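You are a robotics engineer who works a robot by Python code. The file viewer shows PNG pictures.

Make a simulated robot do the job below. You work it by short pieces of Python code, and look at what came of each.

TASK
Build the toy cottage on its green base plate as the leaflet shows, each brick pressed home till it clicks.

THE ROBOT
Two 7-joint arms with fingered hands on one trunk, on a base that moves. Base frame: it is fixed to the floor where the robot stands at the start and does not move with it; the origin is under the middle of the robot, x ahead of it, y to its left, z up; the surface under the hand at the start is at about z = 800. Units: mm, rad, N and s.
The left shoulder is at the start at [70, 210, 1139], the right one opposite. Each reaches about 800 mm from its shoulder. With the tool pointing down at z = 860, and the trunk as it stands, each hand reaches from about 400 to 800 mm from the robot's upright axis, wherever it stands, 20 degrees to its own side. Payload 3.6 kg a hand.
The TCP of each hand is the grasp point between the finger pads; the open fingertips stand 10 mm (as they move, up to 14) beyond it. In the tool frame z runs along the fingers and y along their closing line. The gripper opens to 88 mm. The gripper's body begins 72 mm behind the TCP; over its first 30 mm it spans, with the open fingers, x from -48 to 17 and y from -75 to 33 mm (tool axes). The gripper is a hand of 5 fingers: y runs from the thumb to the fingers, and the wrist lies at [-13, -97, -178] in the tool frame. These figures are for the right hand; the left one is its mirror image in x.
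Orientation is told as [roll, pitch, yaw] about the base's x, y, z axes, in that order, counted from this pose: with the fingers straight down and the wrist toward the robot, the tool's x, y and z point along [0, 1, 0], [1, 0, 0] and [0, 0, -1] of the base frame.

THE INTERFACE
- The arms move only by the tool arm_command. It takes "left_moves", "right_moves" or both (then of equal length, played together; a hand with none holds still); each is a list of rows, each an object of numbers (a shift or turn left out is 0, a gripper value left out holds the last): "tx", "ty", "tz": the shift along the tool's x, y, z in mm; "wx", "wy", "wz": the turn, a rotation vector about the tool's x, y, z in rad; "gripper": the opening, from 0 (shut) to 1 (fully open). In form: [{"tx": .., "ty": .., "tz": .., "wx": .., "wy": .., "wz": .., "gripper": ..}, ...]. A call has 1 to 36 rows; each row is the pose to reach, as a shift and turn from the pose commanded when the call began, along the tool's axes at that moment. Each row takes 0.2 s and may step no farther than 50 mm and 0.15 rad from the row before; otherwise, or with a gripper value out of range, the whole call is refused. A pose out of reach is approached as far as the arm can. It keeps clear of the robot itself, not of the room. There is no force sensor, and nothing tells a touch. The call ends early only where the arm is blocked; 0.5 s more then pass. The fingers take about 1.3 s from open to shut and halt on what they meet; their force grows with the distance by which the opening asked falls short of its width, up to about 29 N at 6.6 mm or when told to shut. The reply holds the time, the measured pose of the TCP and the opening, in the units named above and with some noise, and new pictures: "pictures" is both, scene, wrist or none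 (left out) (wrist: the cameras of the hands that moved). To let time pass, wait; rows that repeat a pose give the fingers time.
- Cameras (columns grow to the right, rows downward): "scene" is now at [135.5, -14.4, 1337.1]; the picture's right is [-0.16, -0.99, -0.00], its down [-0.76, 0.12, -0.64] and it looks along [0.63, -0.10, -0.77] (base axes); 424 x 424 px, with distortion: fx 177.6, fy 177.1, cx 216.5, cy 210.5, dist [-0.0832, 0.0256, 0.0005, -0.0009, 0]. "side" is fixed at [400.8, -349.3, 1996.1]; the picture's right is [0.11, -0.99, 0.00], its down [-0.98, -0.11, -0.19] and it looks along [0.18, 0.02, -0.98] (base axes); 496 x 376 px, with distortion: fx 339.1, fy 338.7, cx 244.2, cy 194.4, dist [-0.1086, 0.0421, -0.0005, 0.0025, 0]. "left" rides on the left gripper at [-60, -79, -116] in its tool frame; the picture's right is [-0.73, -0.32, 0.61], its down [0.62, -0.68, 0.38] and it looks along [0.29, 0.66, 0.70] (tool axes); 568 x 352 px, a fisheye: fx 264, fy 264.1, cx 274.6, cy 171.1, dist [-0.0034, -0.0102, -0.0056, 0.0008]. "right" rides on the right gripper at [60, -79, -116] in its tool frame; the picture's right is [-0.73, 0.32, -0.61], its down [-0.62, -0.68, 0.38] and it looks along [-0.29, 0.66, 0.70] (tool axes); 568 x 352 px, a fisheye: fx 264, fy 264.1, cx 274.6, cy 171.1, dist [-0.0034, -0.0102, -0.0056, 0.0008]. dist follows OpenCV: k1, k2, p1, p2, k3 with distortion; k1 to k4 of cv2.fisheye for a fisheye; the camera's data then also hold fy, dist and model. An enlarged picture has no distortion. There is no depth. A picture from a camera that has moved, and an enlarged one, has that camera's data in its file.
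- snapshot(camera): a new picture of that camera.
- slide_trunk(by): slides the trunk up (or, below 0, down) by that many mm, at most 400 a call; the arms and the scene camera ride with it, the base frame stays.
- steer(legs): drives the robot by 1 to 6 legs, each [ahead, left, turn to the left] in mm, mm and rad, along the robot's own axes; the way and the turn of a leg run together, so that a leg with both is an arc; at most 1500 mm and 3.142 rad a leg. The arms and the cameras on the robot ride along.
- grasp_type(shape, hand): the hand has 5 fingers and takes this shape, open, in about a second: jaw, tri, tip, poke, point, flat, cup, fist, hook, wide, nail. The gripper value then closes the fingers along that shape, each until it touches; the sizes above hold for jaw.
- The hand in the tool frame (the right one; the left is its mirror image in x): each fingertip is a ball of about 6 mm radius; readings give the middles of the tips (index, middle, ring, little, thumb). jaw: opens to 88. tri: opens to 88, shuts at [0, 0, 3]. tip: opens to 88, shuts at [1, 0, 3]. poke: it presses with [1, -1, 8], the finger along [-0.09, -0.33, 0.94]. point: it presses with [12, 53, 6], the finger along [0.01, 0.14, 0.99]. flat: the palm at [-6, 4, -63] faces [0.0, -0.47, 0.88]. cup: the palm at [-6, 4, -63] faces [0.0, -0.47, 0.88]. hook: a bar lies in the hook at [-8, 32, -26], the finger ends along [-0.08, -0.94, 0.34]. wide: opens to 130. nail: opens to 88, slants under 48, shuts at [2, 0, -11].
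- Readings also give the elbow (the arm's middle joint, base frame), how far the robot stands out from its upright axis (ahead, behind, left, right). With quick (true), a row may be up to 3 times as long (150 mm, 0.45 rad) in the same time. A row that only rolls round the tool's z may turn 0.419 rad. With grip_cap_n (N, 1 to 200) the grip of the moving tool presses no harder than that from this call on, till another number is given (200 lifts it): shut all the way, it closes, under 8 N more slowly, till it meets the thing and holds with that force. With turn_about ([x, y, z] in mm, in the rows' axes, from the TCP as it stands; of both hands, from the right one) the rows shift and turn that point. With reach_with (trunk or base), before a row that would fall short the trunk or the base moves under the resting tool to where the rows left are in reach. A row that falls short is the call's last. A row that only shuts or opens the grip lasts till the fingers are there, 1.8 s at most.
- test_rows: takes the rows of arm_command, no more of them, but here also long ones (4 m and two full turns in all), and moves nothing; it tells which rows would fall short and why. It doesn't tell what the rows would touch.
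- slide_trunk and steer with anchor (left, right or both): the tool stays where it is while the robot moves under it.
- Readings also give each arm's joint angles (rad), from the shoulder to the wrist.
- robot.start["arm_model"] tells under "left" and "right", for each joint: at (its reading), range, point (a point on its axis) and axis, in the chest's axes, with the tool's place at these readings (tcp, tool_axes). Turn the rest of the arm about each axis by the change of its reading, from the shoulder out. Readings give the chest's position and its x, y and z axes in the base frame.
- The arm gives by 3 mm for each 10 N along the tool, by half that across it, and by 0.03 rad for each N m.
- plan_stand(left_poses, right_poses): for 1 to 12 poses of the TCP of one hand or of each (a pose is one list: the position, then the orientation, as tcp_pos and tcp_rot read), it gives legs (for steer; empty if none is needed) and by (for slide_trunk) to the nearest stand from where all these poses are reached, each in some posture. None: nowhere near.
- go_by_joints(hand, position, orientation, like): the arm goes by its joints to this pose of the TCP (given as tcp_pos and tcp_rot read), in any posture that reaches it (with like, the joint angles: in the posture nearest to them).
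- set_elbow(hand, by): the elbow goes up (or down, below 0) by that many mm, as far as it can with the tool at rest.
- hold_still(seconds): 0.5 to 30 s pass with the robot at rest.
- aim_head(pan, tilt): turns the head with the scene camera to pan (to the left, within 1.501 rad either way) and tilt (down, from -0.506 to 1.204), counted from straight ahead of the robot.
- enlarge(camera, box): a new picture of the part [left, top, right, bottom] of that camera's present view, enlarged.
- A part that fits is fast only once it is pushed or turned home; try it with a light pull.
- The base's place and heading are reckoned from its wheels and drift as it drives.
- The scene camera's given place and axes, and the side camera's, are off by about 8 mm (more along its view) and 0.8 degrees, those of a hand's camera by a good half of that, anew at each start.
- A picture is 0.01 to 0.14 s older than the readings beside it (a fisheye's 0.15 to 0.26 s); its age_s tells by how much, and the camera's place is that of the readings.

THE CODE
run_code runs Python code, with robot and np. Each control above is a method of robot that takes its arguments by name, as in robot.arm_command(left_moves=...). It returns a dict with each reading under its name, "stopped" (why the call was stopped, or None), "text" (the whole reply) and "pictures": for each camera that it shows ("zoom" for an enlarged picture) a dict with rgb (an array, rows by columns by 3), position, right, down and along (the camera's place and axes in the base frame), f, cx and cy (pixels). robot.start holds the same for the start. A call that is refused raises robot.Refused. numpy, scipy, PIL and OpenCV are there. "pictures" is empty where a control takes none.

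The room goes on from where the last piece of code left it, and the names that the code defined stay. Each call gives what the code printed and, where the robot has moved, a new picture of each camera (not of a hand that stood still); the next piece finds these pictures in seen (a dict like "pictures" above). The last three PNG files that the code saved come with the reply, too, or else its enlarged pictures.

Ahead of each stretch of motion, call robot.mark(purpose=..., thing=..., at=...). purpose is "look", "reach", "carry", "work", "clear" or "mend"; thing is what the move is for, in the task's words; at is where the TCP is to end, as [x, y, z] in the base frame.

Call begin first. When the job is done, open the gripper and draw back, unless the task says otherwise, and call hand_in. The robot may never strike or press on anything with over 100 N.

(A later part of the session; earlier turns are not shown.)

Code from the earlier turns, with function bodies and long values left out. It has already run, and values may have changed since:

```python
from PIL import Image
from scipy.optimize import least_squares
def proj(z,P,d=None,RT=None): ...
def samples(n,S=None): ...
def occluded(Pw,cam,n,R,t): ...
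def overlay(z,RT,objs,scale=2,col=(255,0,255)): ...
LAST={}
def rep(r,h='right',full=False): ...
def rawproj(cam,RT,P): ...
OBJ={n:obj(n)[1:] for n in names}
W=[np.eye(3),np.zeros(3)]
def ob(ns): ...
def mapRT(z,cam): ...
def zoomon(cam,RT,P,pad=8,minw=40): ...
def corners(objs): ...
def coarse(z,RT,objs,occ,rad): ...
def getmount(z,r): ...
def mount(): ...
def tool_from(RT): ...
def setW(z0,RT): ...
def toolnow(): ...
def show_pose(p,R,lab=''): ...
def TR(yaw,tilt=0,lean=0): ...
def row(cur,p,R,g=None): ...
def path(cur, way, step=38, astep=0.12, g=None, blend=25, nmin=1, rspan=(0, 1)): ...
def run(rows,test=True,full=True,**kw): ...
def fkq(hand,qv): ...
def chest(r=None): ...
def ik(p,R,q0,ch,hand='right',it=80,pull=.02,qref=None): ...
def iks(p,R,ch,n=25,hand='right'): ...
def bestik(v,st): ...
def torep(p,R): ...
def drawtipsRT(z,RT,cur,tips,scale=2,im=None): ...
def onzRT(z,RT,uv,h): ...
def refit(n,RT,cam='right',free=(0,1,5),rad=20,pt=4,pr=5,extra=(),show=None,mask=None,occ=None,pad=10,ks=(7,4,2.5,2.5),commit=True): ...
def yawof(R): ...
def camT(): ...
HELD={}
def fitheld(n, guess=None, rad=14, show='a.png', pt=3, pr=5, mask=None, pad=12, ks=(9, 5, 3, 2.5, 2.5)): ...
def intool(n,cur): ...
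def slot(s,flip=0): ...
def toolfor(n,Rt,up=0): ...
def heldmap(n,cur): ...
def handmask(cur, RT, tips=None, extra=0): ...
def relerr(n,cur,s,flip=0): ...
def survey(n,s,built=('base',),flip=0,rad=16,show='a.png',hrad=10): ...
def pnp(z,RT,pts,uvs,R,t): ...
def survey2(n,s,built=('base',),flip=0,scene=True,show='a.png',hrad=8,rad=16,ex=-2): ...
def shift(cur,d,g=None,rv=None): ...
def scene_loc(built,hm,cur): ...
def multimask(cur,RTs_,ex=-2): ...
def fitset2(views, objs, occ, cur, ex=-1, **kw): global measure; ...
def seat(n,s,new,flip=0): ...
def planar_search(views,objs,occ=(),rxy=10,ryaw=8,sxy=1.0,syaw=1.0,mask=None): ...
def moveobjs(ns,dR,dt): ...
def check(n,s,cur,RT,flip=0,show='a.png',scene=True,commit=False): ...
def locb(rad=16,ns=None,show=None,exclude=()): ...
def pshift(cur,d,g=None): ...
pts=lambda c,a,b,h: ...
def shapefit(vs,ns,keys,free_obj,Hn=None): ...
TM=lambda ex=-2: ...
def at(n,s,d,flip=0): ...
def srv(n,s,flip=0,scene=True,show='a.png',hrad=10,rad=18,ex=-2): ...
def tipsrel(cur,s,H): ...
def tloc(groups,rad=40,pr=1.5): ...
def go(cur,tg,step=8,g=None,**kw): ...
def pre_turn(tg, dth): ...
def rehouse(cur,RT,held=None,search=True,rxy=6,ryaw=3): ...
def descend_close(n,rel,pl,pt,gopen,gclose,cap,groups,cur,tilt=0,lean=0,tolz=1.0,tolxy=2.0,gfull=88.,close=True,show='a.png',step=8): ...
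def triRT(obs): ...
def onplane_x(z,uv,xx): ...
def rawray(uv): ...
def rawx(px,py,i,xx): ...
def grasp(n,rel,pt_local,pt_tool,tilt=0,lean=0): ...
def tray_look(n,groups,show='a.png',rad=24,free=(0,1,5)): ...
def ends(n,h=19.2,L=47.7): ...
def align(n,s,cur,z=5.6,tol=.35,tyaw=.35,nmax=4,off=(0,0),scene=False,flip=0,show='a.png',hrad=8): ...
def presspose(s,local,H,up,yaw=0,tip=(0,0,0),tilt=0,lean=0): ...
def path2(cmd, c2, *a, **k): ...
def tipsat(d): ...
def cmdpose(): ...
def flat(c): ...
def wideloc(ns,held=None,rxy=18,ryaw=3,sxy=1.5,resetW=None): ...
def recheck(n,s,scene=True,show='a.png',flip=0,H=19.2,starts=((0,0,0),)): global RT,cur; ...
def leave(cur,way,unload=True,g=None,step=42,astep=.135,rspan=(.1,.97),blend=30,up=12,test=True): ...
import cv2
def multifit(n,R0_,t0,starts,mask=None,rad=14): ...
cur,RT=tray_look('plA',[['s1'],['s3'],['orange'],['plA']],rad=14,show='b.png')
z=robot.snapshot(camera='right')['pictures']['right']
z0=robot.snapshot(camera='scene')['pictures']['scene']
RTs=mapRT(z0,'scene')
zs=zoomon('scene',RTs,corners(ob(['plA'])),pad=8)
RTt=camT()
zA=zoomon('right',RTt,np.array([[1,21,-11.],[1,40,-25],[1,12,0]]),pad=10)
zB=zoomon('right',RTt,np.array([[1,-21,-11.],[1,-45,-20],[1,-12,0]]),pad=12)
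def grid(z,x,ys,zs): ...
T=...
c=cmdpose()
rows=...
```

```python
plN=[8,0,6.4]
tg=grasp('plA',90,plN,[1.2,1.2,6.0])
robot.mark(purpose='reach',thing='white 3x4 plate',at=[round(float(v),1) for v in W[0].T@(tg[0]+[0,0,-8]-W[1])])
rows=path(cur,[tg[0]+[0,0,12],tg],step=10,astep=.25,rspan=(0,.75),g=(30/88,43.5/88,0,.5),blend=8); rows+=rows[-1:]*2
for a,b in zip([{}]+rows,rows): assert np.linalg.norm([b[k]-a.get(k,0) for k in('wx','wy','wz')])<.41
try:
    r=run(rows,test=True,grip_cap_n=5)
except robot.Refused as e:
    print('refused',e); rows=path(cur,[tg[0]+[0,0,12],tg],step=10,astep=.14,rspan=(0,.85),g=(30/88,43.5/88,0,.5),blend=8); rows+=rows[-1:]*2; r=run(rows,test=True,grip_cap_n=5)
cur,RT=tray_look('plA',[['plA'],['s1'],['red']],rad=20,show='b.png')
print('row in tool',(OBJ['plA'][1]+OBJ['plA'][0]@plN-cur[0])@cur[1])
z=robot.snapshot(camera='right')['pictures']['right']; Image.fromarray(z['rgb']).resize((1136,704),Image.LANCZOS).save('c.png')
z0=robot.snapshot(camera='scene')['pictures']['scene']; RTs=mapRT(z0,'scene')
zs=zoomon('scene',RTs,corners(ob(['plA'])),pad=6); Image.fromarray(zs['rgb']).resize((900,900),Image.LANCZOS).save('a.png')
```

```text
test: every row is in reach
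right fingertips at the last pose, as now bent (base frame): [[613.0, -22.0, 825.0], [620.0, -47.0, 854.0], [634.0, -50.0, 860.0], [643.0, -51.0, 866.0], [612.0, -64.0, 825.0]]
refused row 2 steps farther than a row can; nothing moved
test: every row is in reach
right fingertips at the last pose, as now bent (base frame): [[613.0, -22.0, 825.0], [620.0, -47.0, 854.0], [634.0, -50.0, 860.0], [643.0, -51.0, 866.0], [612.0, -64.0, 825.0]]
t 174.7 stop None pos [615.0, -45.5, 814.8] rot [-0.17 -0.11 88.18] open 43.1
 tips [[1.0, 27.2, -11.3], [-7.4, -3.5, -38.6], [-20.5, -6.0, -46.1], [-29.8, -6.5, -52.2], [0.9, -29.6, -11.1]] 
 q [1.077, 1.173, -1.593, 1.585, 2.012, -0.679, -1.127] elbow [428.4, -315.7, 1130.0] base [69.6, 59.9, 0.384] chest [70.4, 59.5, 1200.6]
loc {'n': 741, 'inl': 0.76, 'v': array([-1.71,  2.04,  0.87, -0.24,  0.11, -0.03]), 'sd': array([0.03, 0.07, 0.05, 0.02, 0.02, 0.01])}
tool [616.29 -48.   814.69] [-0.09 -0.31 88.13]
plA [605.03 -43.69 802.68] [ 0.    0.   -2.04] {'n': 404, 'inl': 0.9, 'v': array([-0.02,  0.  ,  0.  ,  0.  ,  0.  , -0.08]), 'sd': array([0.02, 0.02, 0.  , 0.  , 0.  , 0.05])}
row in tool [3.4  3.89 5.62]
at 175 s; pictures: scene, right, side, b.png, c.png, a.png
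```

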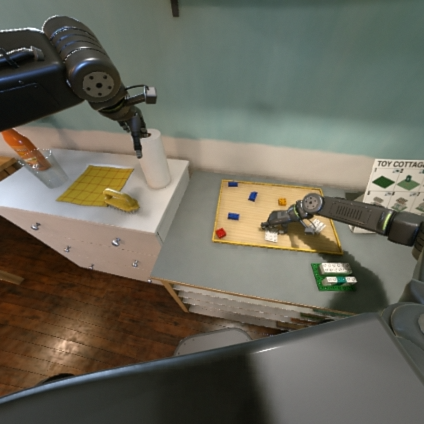

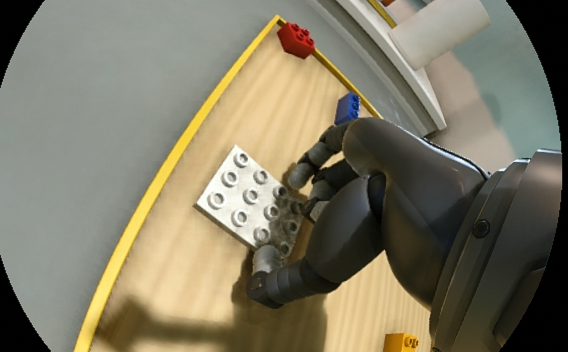

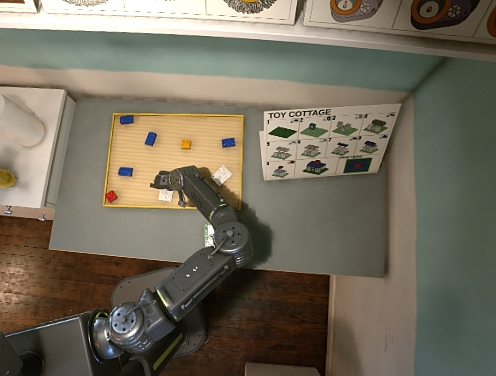

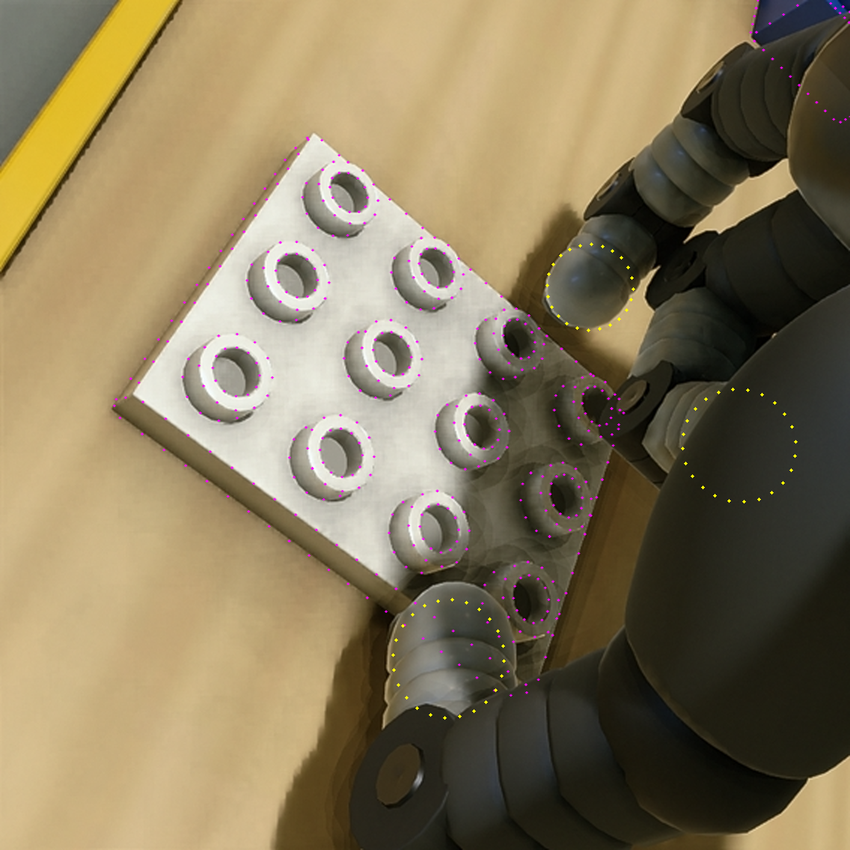

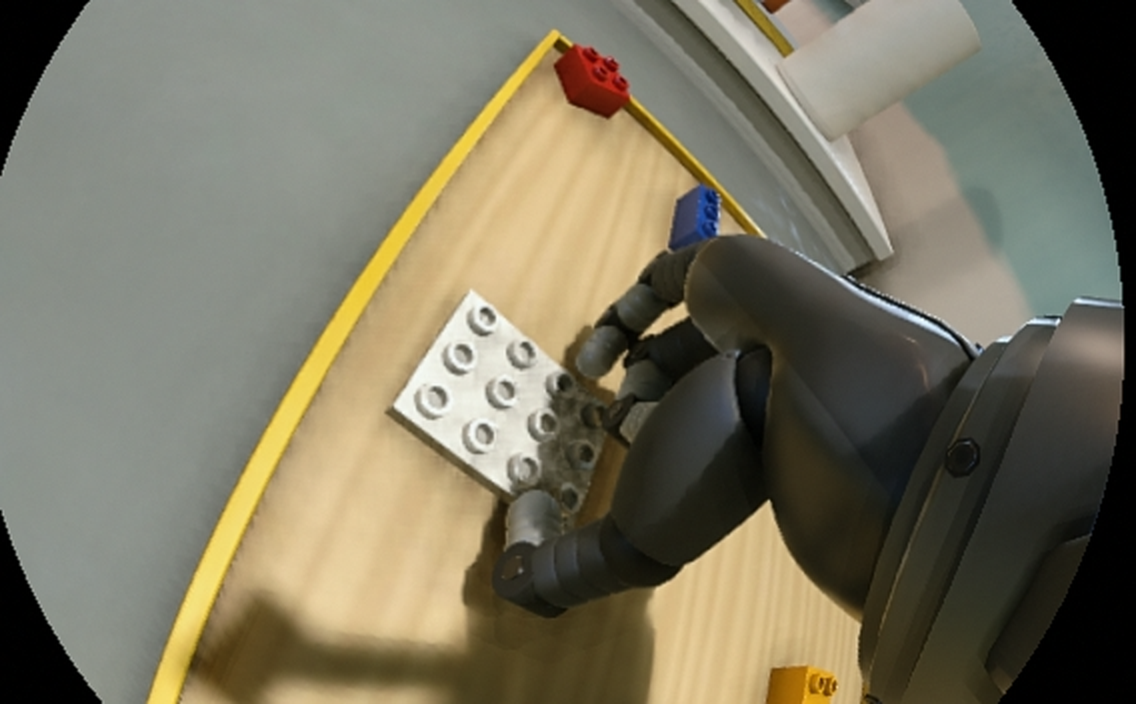

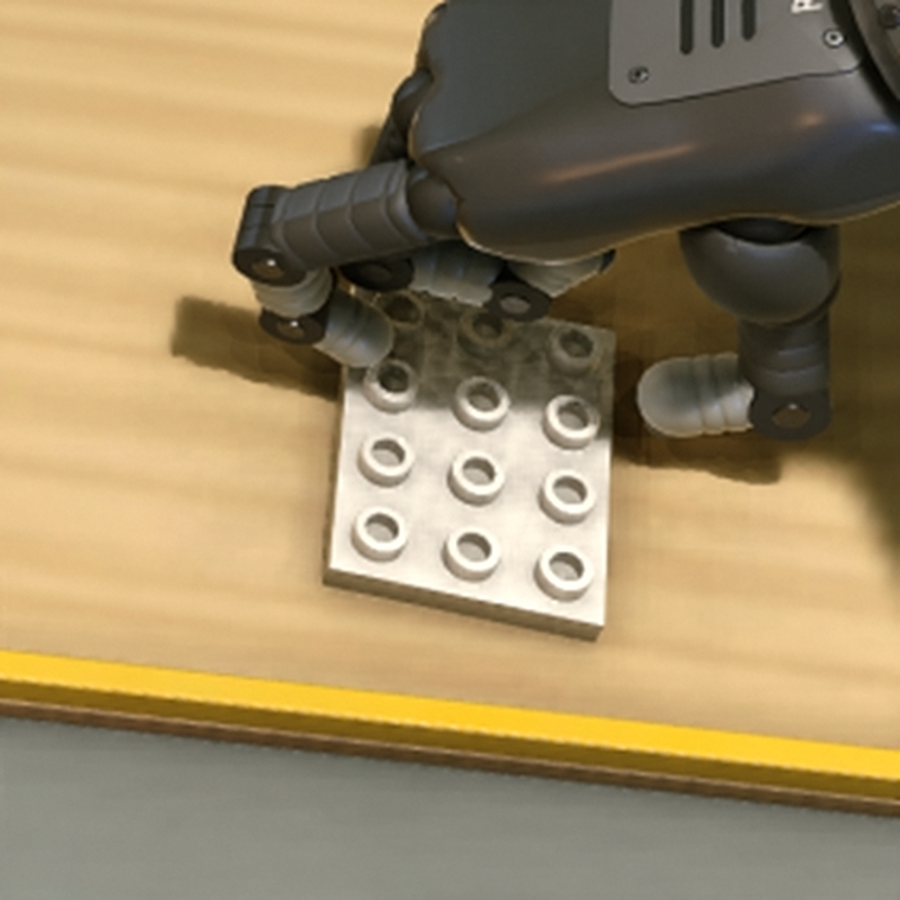

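```python
RTs,zz,info=scene_loc(['plA'],[],cur); print(info)
def circ(im,z,RT,Pc,r,k,col=(255,255,0)):
    d=Pc-RT[1]; d/=np.linalg.norm(d); a=np.cross(d,[0,0,1.]); a/=np.linalg.norm(a); b=np.cross(d,a)
    P=np.array([Pc+r*(np.cos(t)*a+np.sin(t)*b) for t in np.linspace(0,6.283,30)])
    for u,v in proj(z,P,RT=RT)*k: cv2.circle(im,(int(u),int(v)),1,col,-1)
def tipviews(cur,RT,RTs,T,rs,name='a.png',extra=()):
    Pw=cur[0]+np.array(T)@cur[1].T; ims=[]
    for cam,R_ in (('right',RT),('scene',RTs)):
        z=zoomon(cam,R_,np.vstack([Pw+[a,b,c] for a in(-8,8) for b in(-12,12) for c in(-10,6)]),pad=1,minw=24); k=900/z['rgb'].shape[1]
        im=np.ascontiguousarray(np.array(Image.fromarray(overlay(z,R_,ob(extra),1) if extra else z['rgb']).resize((900,900),Image.LANCZOS)))
        for p,r_ in zip(Pw,rs): circ(im,z,R_,p,r_,k)
        ims.append(im); LAST['tv_'+cam]=(z,R_,k)
    Image.fromarray(np.hstack(ims)).save(name)
T=np.array(LAST['r']['right_fingertips'])[[0,4]]+[.3,1.2,3]
tipviews(cur,RT,RTs,T,[6,6.5],extra=['plA'])
```

```text
{'n': 871, 'inl': 0.89, 'v': array([ 0.5 , -1.19, -1.23,  0.07, -0.05, -0.  ]), 'sd': array([0.55, 0.18, 0.79, 0.16, 0.15, 0.08])}
Traceback (most recent call last):
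  File "code132", line 15, in <module>
    tipviews(cur,RT,RTs,T,[6,6.5],extra=['plA'])
    ~~~~~~~~^^^^^^^^^^^^^^^^^^^^^^^^^^^^^^^^^^^^
  File "code132", line 9, in tipviews
    z=zoomon(cam,R_,np.vstack([Pw+[a,b,c] for a in(-8,8) for b in(-12,12) for c in(-10,6)]),pad=1,minw=24); k=900/z['rgb'].shape[1]
                                                                                                                  ~^^^^^^^
TypeError: 'NoneType' object is not subscriptable
at 175 s; pictures: 849_zoom.png, 850_zoom.png, 851_zoom.png
```

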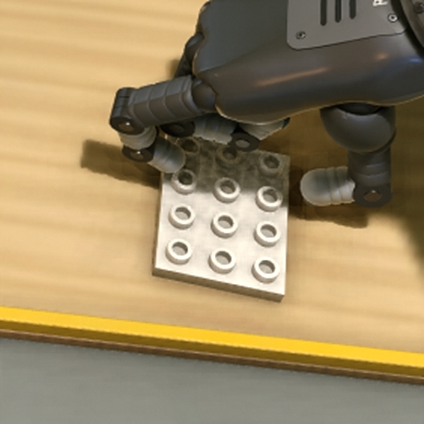

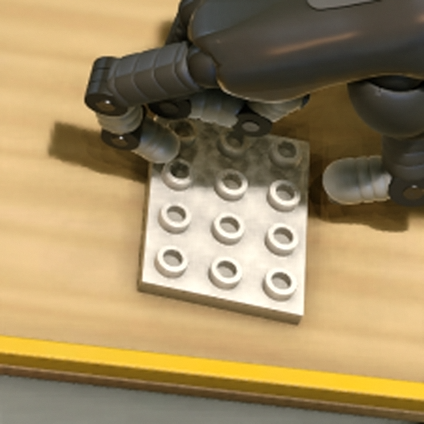

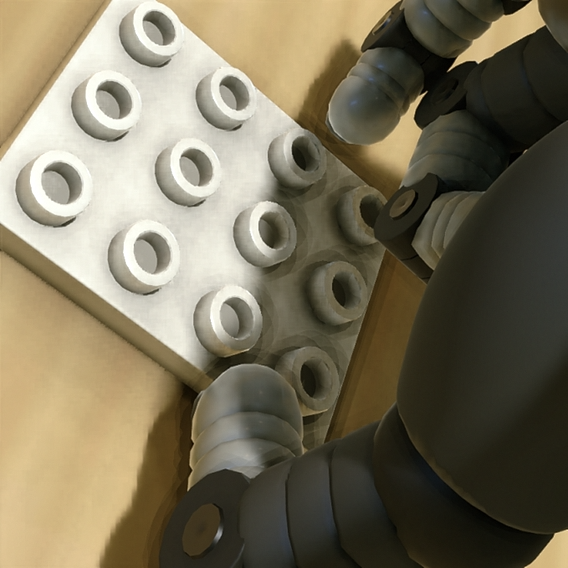

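```python
def tipviews(cur,RT,RTs,T,rs,name='a.png',extra=()):
    Pw=cur[0]+np.array(T)@cur[1].T; ims=[]
    for cam,R_ in (('right',RT),('scene',RTs)):
        z=zoomon(cam,R_,np.vstack([Pw+[a,b,c] for a in(-8,8) for b in(-12,12) for c in(-10,6)]),pad=3,minw=24); k=900/z['rgb'].shape[1]
        im=np.ascontiguousarray(np.array(Image.fromarray(z['rgb']).resize((900,900),Image.LANCZOS)))
        for p,r_ in zip(Pw,rs): circ(im,z,R_,p,r_,k)
        for n in extra:
            P,_,_=samples(n); Pq=P@OBJ[n][0].T+OBJ[n][1]; ok=~occluded(Pq,R_[1],n,*OBJ[n])
            for u,v in proj(z,Pq[ok],RT=R_)*k: cv2.circle(im,(int(u),int(v)),1,(255,0,255),-1)
        ims.append(im); LAST['tv_'+cam]=(z,R_,k)
    Image.fromarray(np.hstack(ims)).save(name)
tipviews(cur,RT,RTs,T,[6,6.5],extra=['plA']); print(T)
```

```text
[[  1.3  28.4  -8.3]
 [  1.2 -28.4  -8.1]]
at 175 s; pictures: a.png
```

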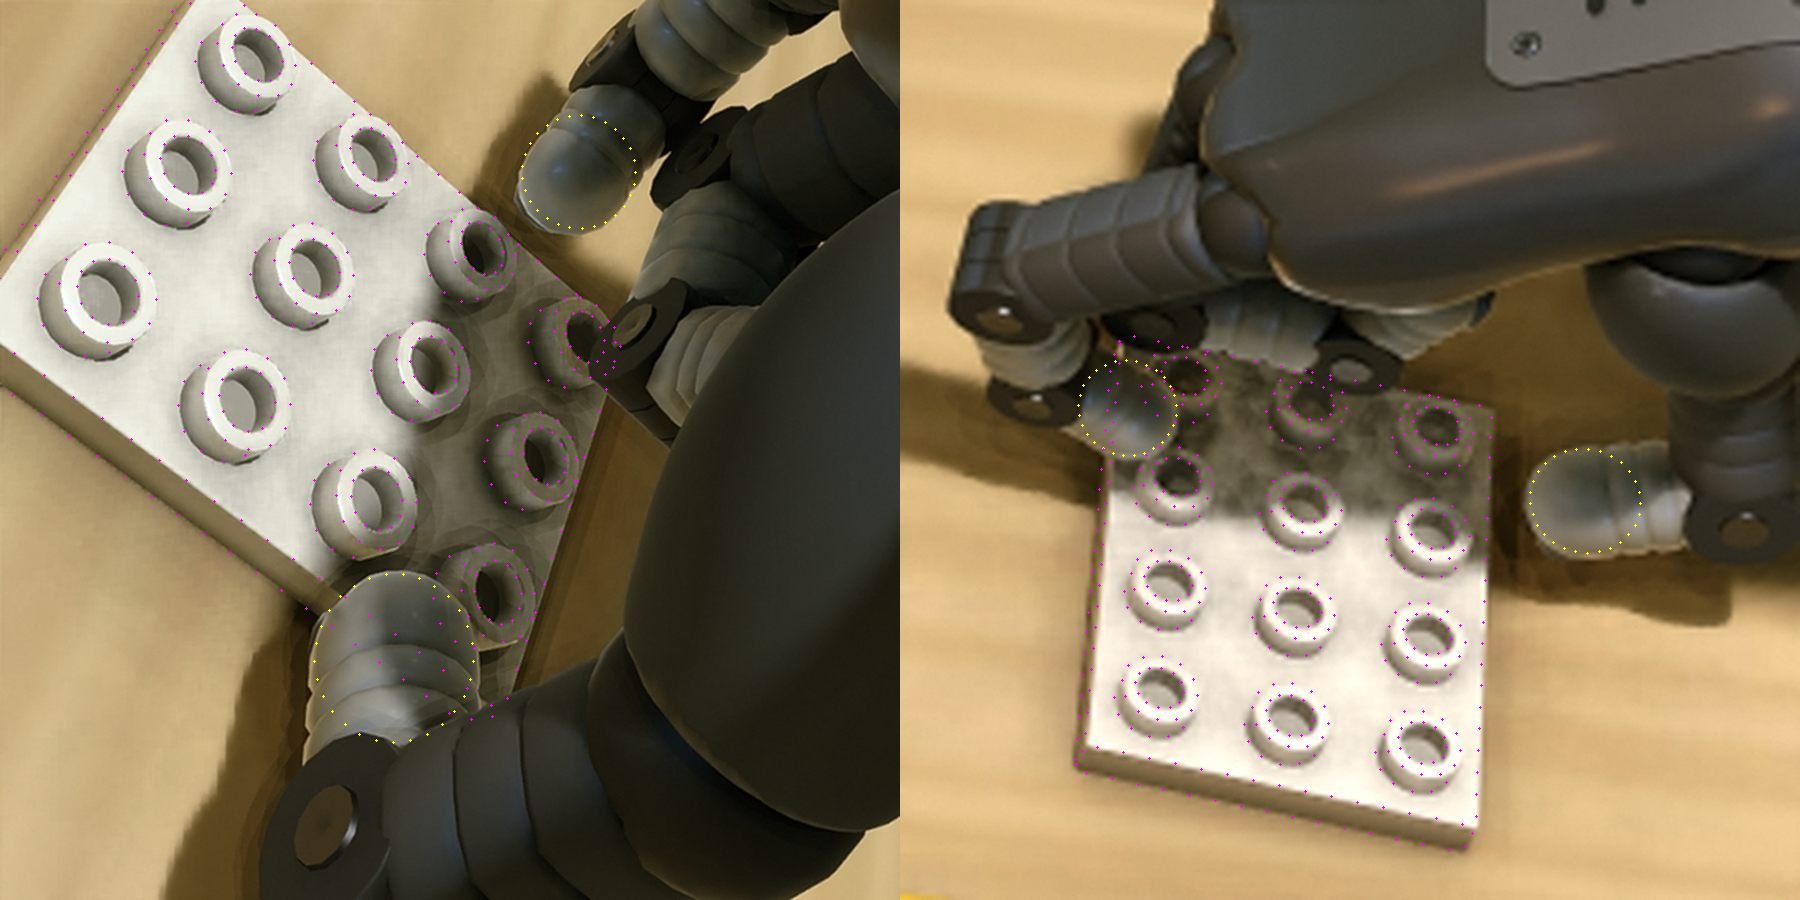

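```python
g=40/88
r=run([dict(tx=2.1,ty=3.5,tz=0,gripper=g),dict(tx=2.1,ty=3.5,tz=2,gripper=g),dict(tx=2.1,ty=3.5,tz=4.2,gripper=g),dict(tx=2.1,ty=3.5,tz=4.2,gripper=g),dict(tx=2.1,ty=3.5,tz=4.2,gripper=g)],test=False)
cur,RT=tray_look('plA',[['plA'],['s1'],['red']],rad=14,show='b.png')
print('row in tool',(OBJ['plA'][1]+OBJ['plA'][0]@plN-cur[0])@cur[1]); c=cmdpose(); show_pose(*c,'cmd')
RTs,zz,info=scene_loc(['plA'],[],cur); T=np.array(LAST['r']['right_fingertips'])[[0,4]]+[.3,1.2,3]; tipviews(cur,RT,RTs,T,[6,6.8],extra=['plA']); print(T)
```

```text
t 175.8 stop None pos [611.6, -40.1, 810.5] rot [-0.17 -0.11 88.18] open 41.5
 tips [[0.6, 26.2, -10.8], [-6.8, -2.3, -39.7], [-20.5, -6.0, -46.1], [-29.8, -6.5, -52.2], [0.3, -27.0, -12.2]] 
 q [1.112, 1.164, -1.651, 1.59, 2.025, -0.649, -1.126] elbow [432.6, -312.1, 1134.0] base [69.6, 59.9, 0.384] chest [70.3, 59.5, 1200.5]
loc {'n': 680, 'inl': 0.79, 'v': array([ 1.07,  0.55, -1.37,  0.14, -0.05, -0.09]), 'sd': array([0.03, 0.07, 0.05, 0.03, 0.02, 0.01])}
tool [613.47 -44.24 811.51] [-0.02 -0.29 88.07]
plA [605.03 -43.68 802.68] [ 0.    0.   -2.06] {'n': 355, 'inl': 0.9, 'v': array([-0.  ,  0.01,  0.  ,  0.  ,  0.  , -0.02]), 'sd': array([0.02, 0.02, 0.  , 0.  , 0.  , 0.06])}
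row in tool [0.45 0.24 2.43]
cmd [611.73 -44.   810.57] [-0.29 -0.22 88.41]
[[  0.9  27.4  -7.8]
 [  0.6 -25.8  -9.2]]
at 176 s; pictures: scene, right, side, b.png, a.png
```

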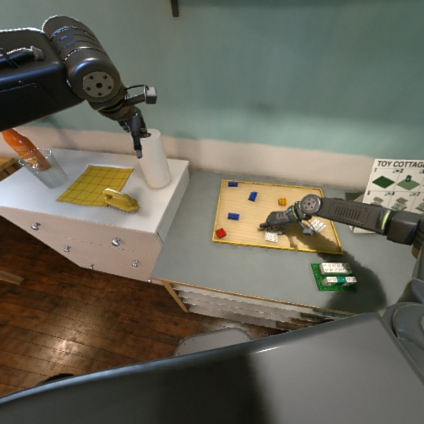

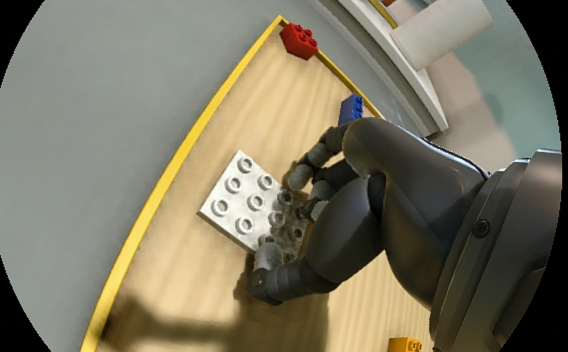

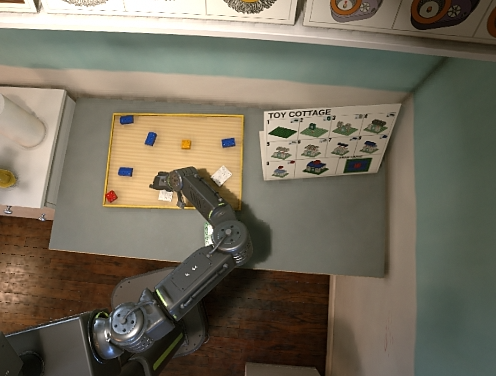

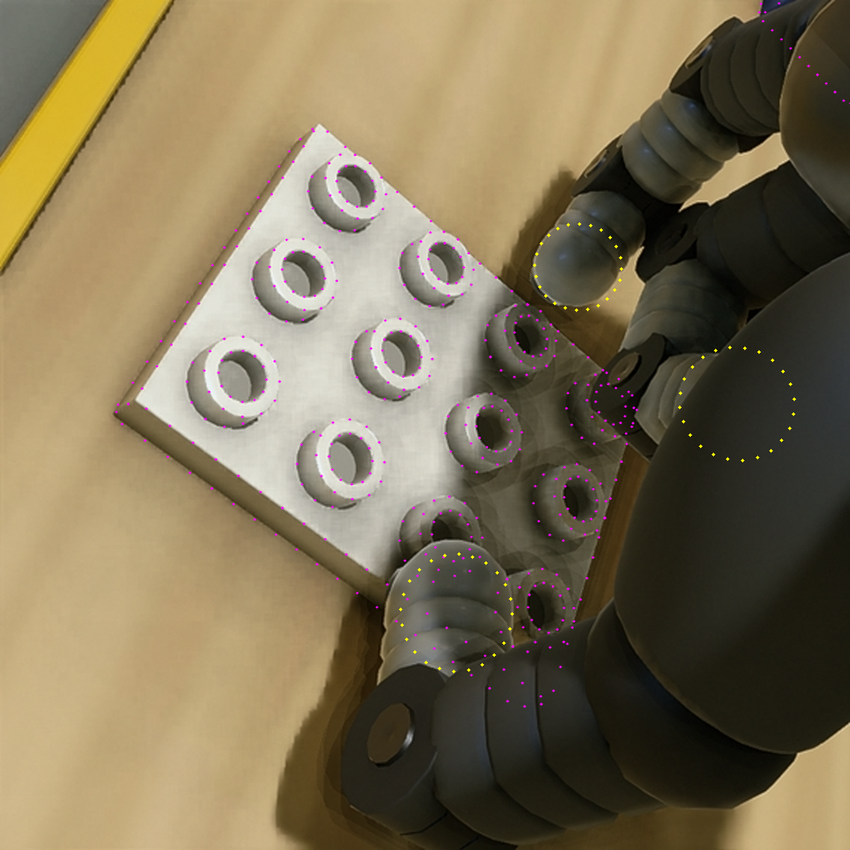

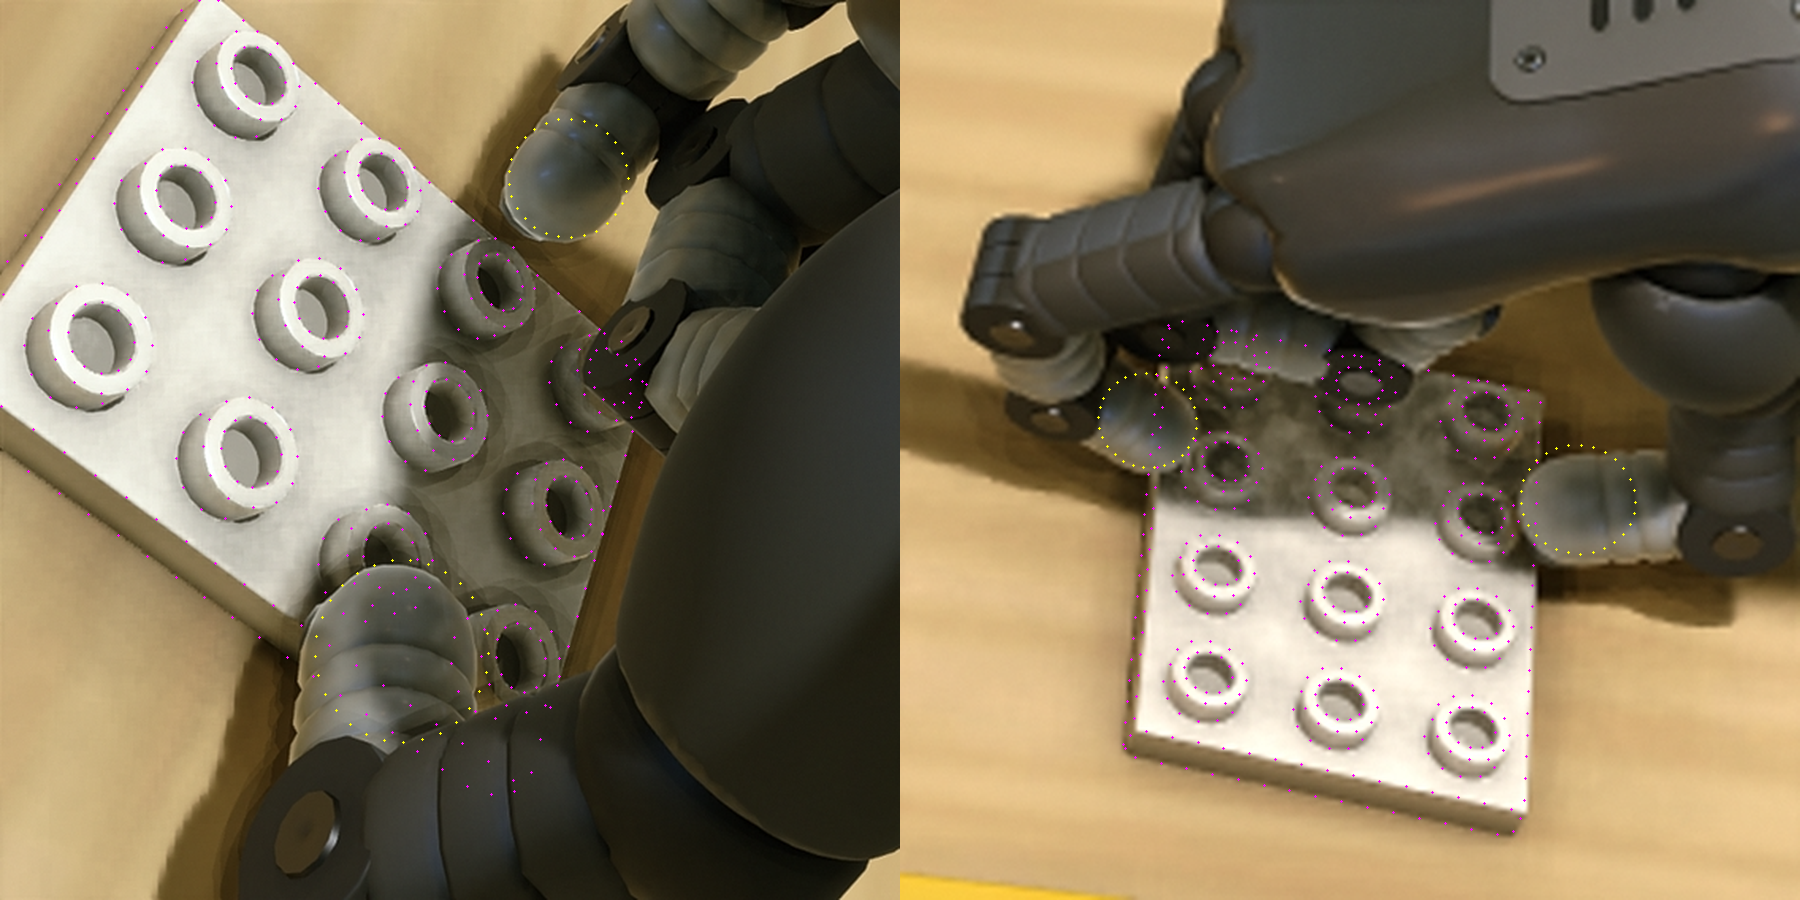

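```python
z,R_,k=LAST['tv_right']
def unp_x(uv,x):
    f=lambda v: proj(z,(cur[0]+cur[1]@np.array([x,v[0],v[1]]))[None],RT=R_)[0]*k-uv
    return least_squares(f,[20,0]).x.round(1)
for x in(4,5,6): print(x,unp_x(np.array([503,207]),x),unp_x(np.array([312,607]),x+1))
r=run([dict(tx=-.3,tz=1.5),dict(tx=-.3,tz=3),dict(tx=-.3,tz=3),dict(tx=-.3,tz=3)],test=False)
cur,RT=tray_look('plA',[['plA'],['s1'],['red']],rad=14,show='b.png')
print('row in tool',(OBJ['plA'][1]+OBJ['plA'][0]@plN-cur[0])@cur[1]); c=cmdpose(); show_pose(*c,'cmd')
RTs,zz,info=scene_loc(['plA'],[],cur); T=np.array(LAST['r']['right_fingertips'])[[0,4]]+[.3,1.2,3]; tipviews(cur,RT,RTs,T,[6,6.8],extra=[]); print(T)
```

```text
4 [23. -3.] [-23.   -0.6]
5 [21.2 -4.9] [-24.   -2.5]
6 [19.4 -6.8] [-25.   -4.5]
t 176.7 stop None pos [611.6, -40.0, 806.8] rot [-0.17  0.   88.18] open 41.5
 tips [[0.6, 26.2, -10.8], [-6.8, -2.3, -39.7], [-20.5, -6.0, -46.1], [-29.8, -6.5, -52.2], [0.3, -27.0, -12.2]] 
 q [1.105, 1.159, -1.649, 1.581, 2.028, -0.648, -1.134] elbow [434.1, -316.3, 1130.5] base [69.6, 59.9, 0.384] chest [70.0, 59.6, 1200.6]
loc {'n': 663, 'inl': 0.77, 'v': array([-2.05, -0.71,  0.74, -0.21, -0.13,  0.09]), 'sd': array([0.03, 0.08, 0.05, 0.03, 0.02, 0.01])}
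tool [613.86 -44.1  808.23] [-0.01 -0.31 88.06]
plA [605.01 -43.68 802.68] [ 0.    0.   -2.03] {'n': 348, 'inl': 0.88, 'v': array([-0.02, -0.  ,  0.  ,  0.  ,  0.  ,  0.03]), 'sd': array([0.02, 0.02, 0.  , 0.  , 0.  , 0.06])}
row in tool [ 0.86  0.11 -0.85]
cmd [613.97 -43.27 806.39] [-0.16 -0.42 88.28]
[[  0.9  27.4  -7.8]
 [  0.6 -25.8  -9.2]]
at 177 s; pictures: scene, side, b.png, a.png
```

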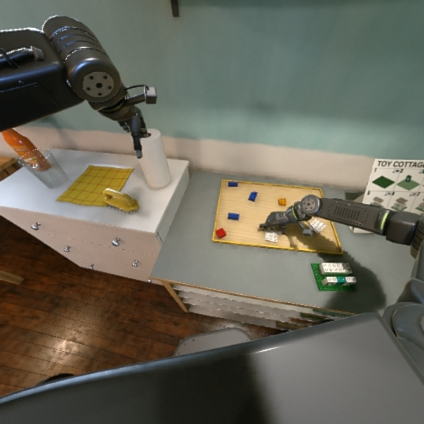

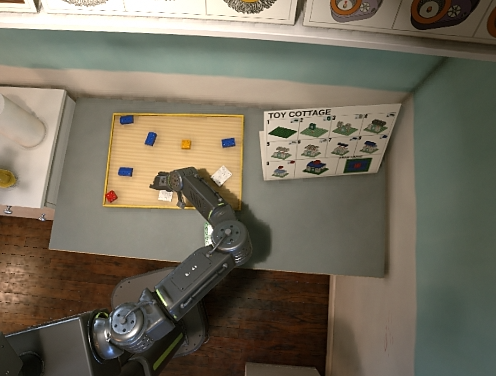

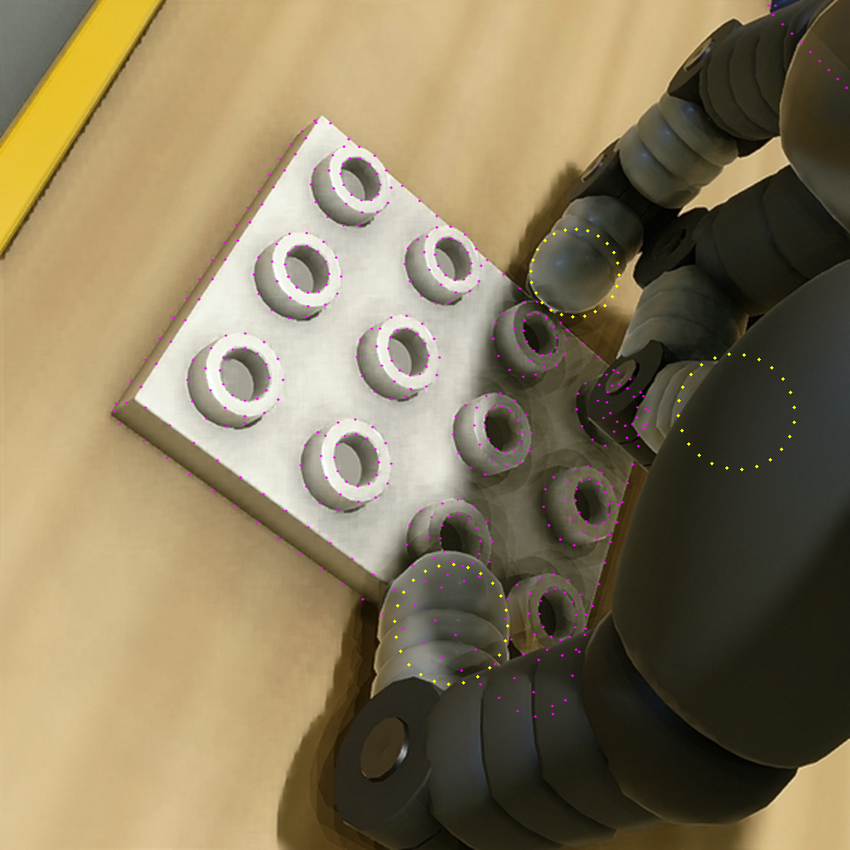

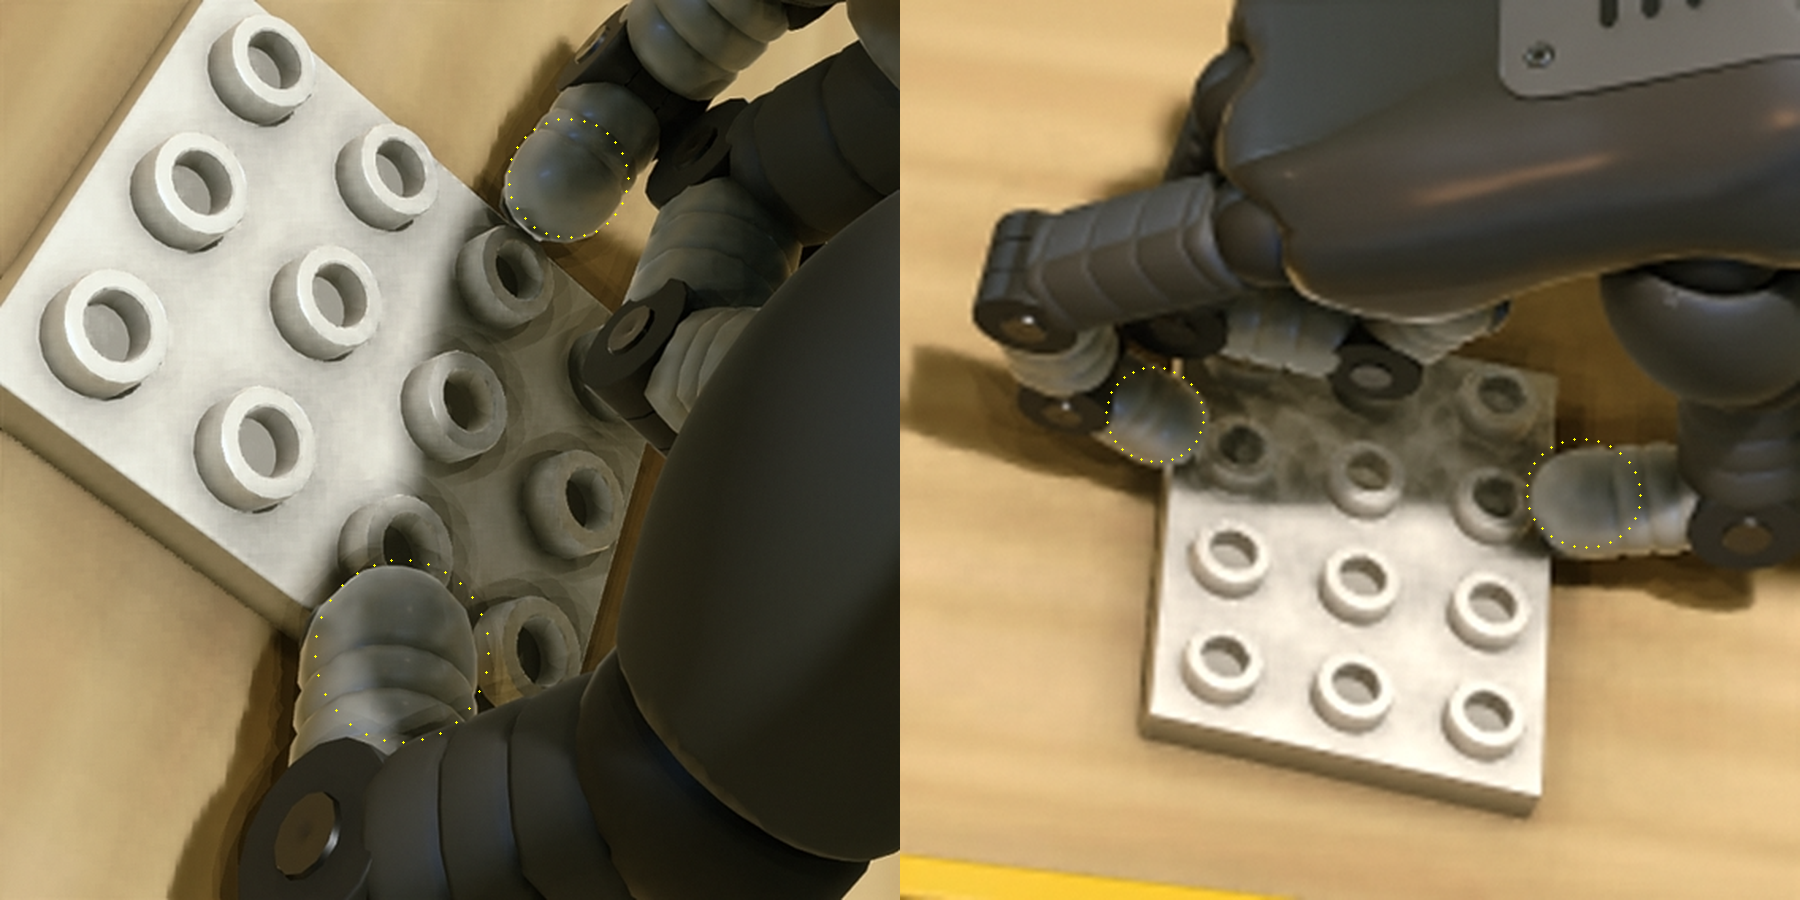

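```python
r=run([dict(tz=2.2)]*3,test=False)
cur,RT=tray_look('plA',[['plA'],['s1'],['red']],rad=14,show='b.png')
print('row in tool',(OBJ['plA'][1]+OBJ['plA'][0]@plN-cur[0])@cur[1])
r=run([dict(gripper=0)]*2,test=False,grip_cap_n=5)
fitheld('plA',intool('plA',cur),rad=16,mask=TM(),show='a.png'); R,t=HELD['plA']; print('studs base in tool',t+R@[8,20.6,6.4],t+R@[8,-20.6,6.4])
```

```text
t 177.4 stop None pos [612.0, -40.2, 806.7] rot [-0.29 -0.06 88.18] open 40.7
 tips [[0.6, 26.2, -10.8], [-6.8, -2.3, -39.7], [-20.5, -6.0, -46.1], [-29.8, -6.5, -52.2], [0.3, -27.0, -12.2]] 
 q [1.105, 1.155, -1.649, 1.578, 2.025, -0.649, -1.131] elbow [430.3, -310.8, 1132.0] base [69.6, 59.9, 0.384] chest [67.6, 59.1, 1200.3]
loc {'n': 675, 'inl': 0.78, 'v': array([ 0.78,  0.39,  0.36,  0.01,  0.13, -0.09]), 'sd': array([0.03, 0.07, 0.05, 0.03, 0.02, 0.01])}
tool [614.1  -44.24 808.01] [-0.14 -0.18 88.06]
plA [604.98 -43.66 802.68] [ 0.  0. -2.] {'n': 344, 'inl': 0.88, 'v': array([-0.03,  0.02,  0.  ,  0.  ,  0.  ,  0.03]), 'sd': array([0.02, 0.02, 0.  , 0.  , 0.  , 0.06])}
row in tool [ 1.13  0.27 -1.07]
t 178.4 stop None pos [612.0, -39.6, 806.6] rot [-0.29 -0.11 88.18] open 39.2
 tips [[1.2, 25.4, -10.9], [-7.2, -2.5, -43.1], [-20.1, -5.4, -48.9], [-29.7, -7.3, -53.8], [1.0, -26.4, -11.3]] 
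 q [1.103, 1.155, -1.648, 1.578, 2.028, -0.648, -1.134] elbow [430.3, -310.8, 1132.0] base [69.6, 59.9, 0.384] chest [67.7, 59.3, 1200.2]
held plA t [ 9.12 -0.08  5.53] zaxis [-0.003, 0.0, -1.0] {'n': 369, 'inl': 0.91, 'v': array([-0.03, -0.34,  0.22, -0.17,  0.04, -0.08]), 'sd': array([0.05, 0.1 , 0.12, 0.13, 0.12, 0.07])}
studs base in tool [ 1.11 20.53 -0.84] [  1.09 -20.67  -0.85]
at 178 s; pictures: scene, side, b.png, a.png
```

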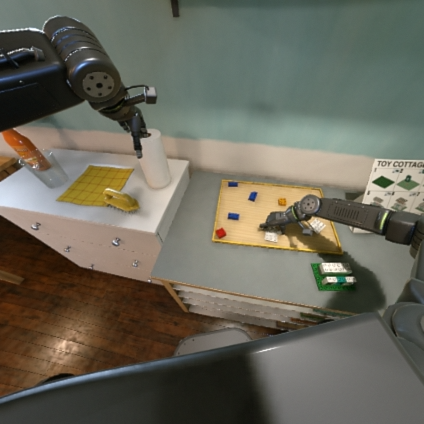

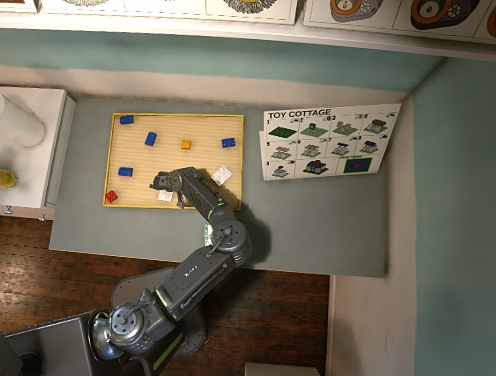

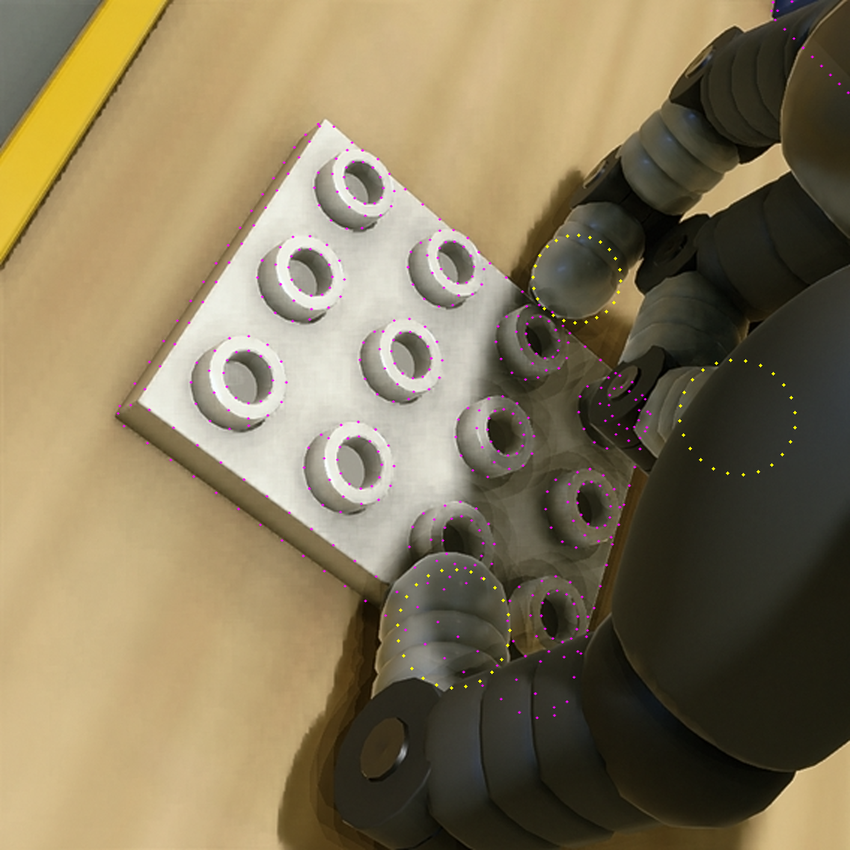

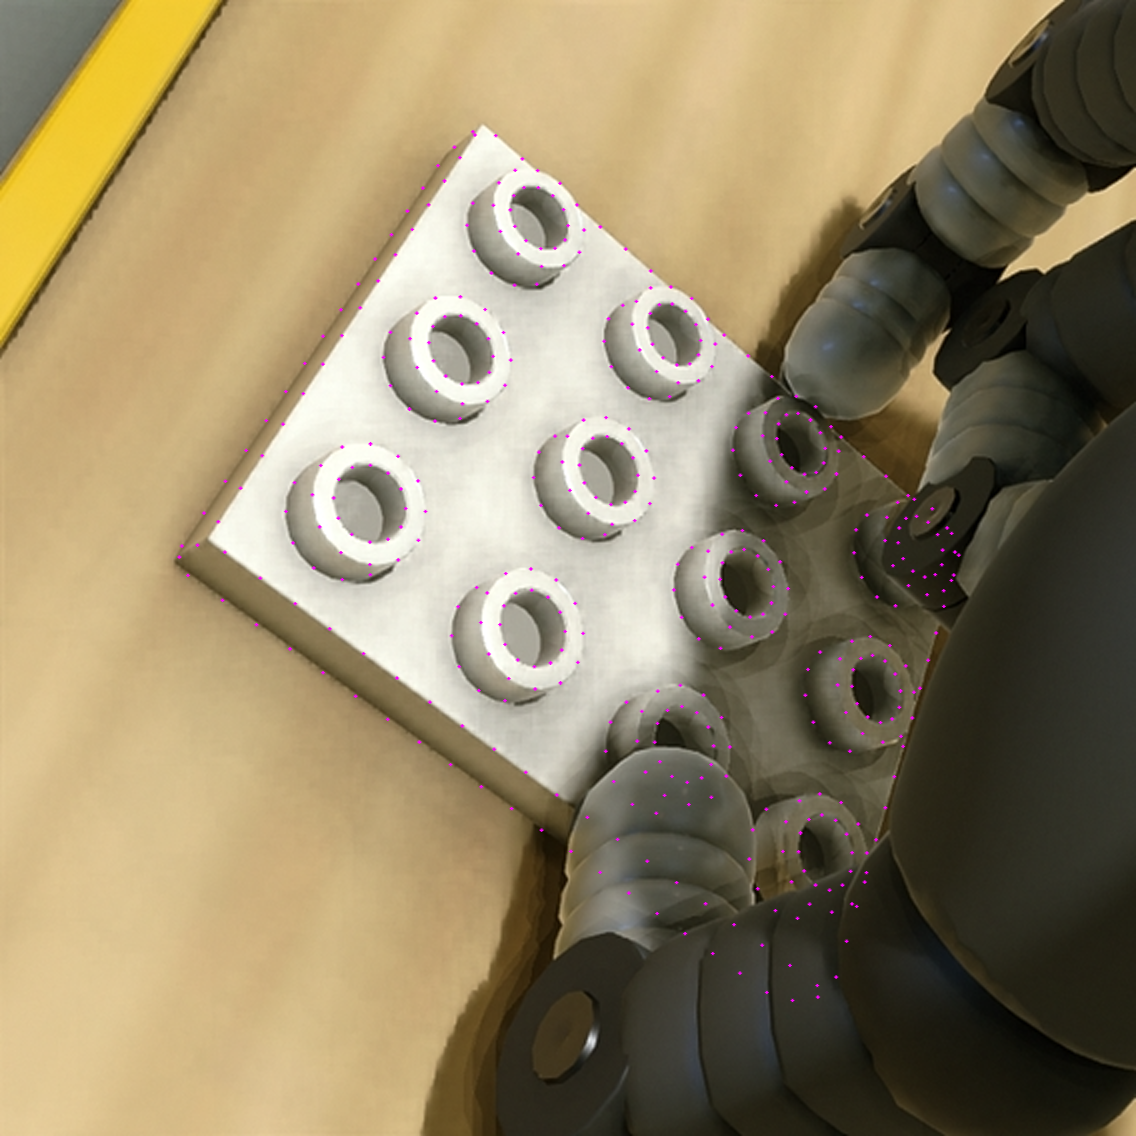

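```python
robot.mark(purpose='carry',thing='white 3x4 plate',at=[round(float(v),1) for v in W[0].T@(at('plA','plR',(0,0,0))[0]-W[1])])
r=run([dict(tz=-z) for z in (1.5,3,5,8,11,11)],test=False)
R,t=HELD['plA']; multifit('plA',R,t,[((0,0,0),(0,0,0)),((0,0,2),(0,-8,0)),((0,0,2),(0,8,0)),((0,0,8),(0,0,0))],mask=TM())
R,t=HELD['plA']; print('studs base in tool',t+R@[8,20.6,6.4],t+R@[8,-20.6,6.4])
```

```text
t 180.0 stop None pos [611.5, -41.1, 816.5] rot [-0.17 -0.11 88.29] open 35.5
 tips [[0.7, 22.7, -10.6], [-7.3, -2.1, -47.6], [-21.2, -4.1, -54.1], [-30.4, -4.7, -58.6], [0.8, -25.1, -11.1]] 
 q [1.119, 1.173, -1.644, 1.604, 2.012, -0.66, -1.11] elbow [431.4, -314.9, 1135.1] base [69.6, 59.9, 0.384] chest [69.7, 59.2, 1200.1]
held plA [8.53 1.46 8.62] [0.029, 0.019, -0.999] inl 0.92
studs base in tool [ 0.85 22.24  2.4 ] [  0.58 -18.96   1.59]
at 180 s; pictures: scene, right, side, a.png
```

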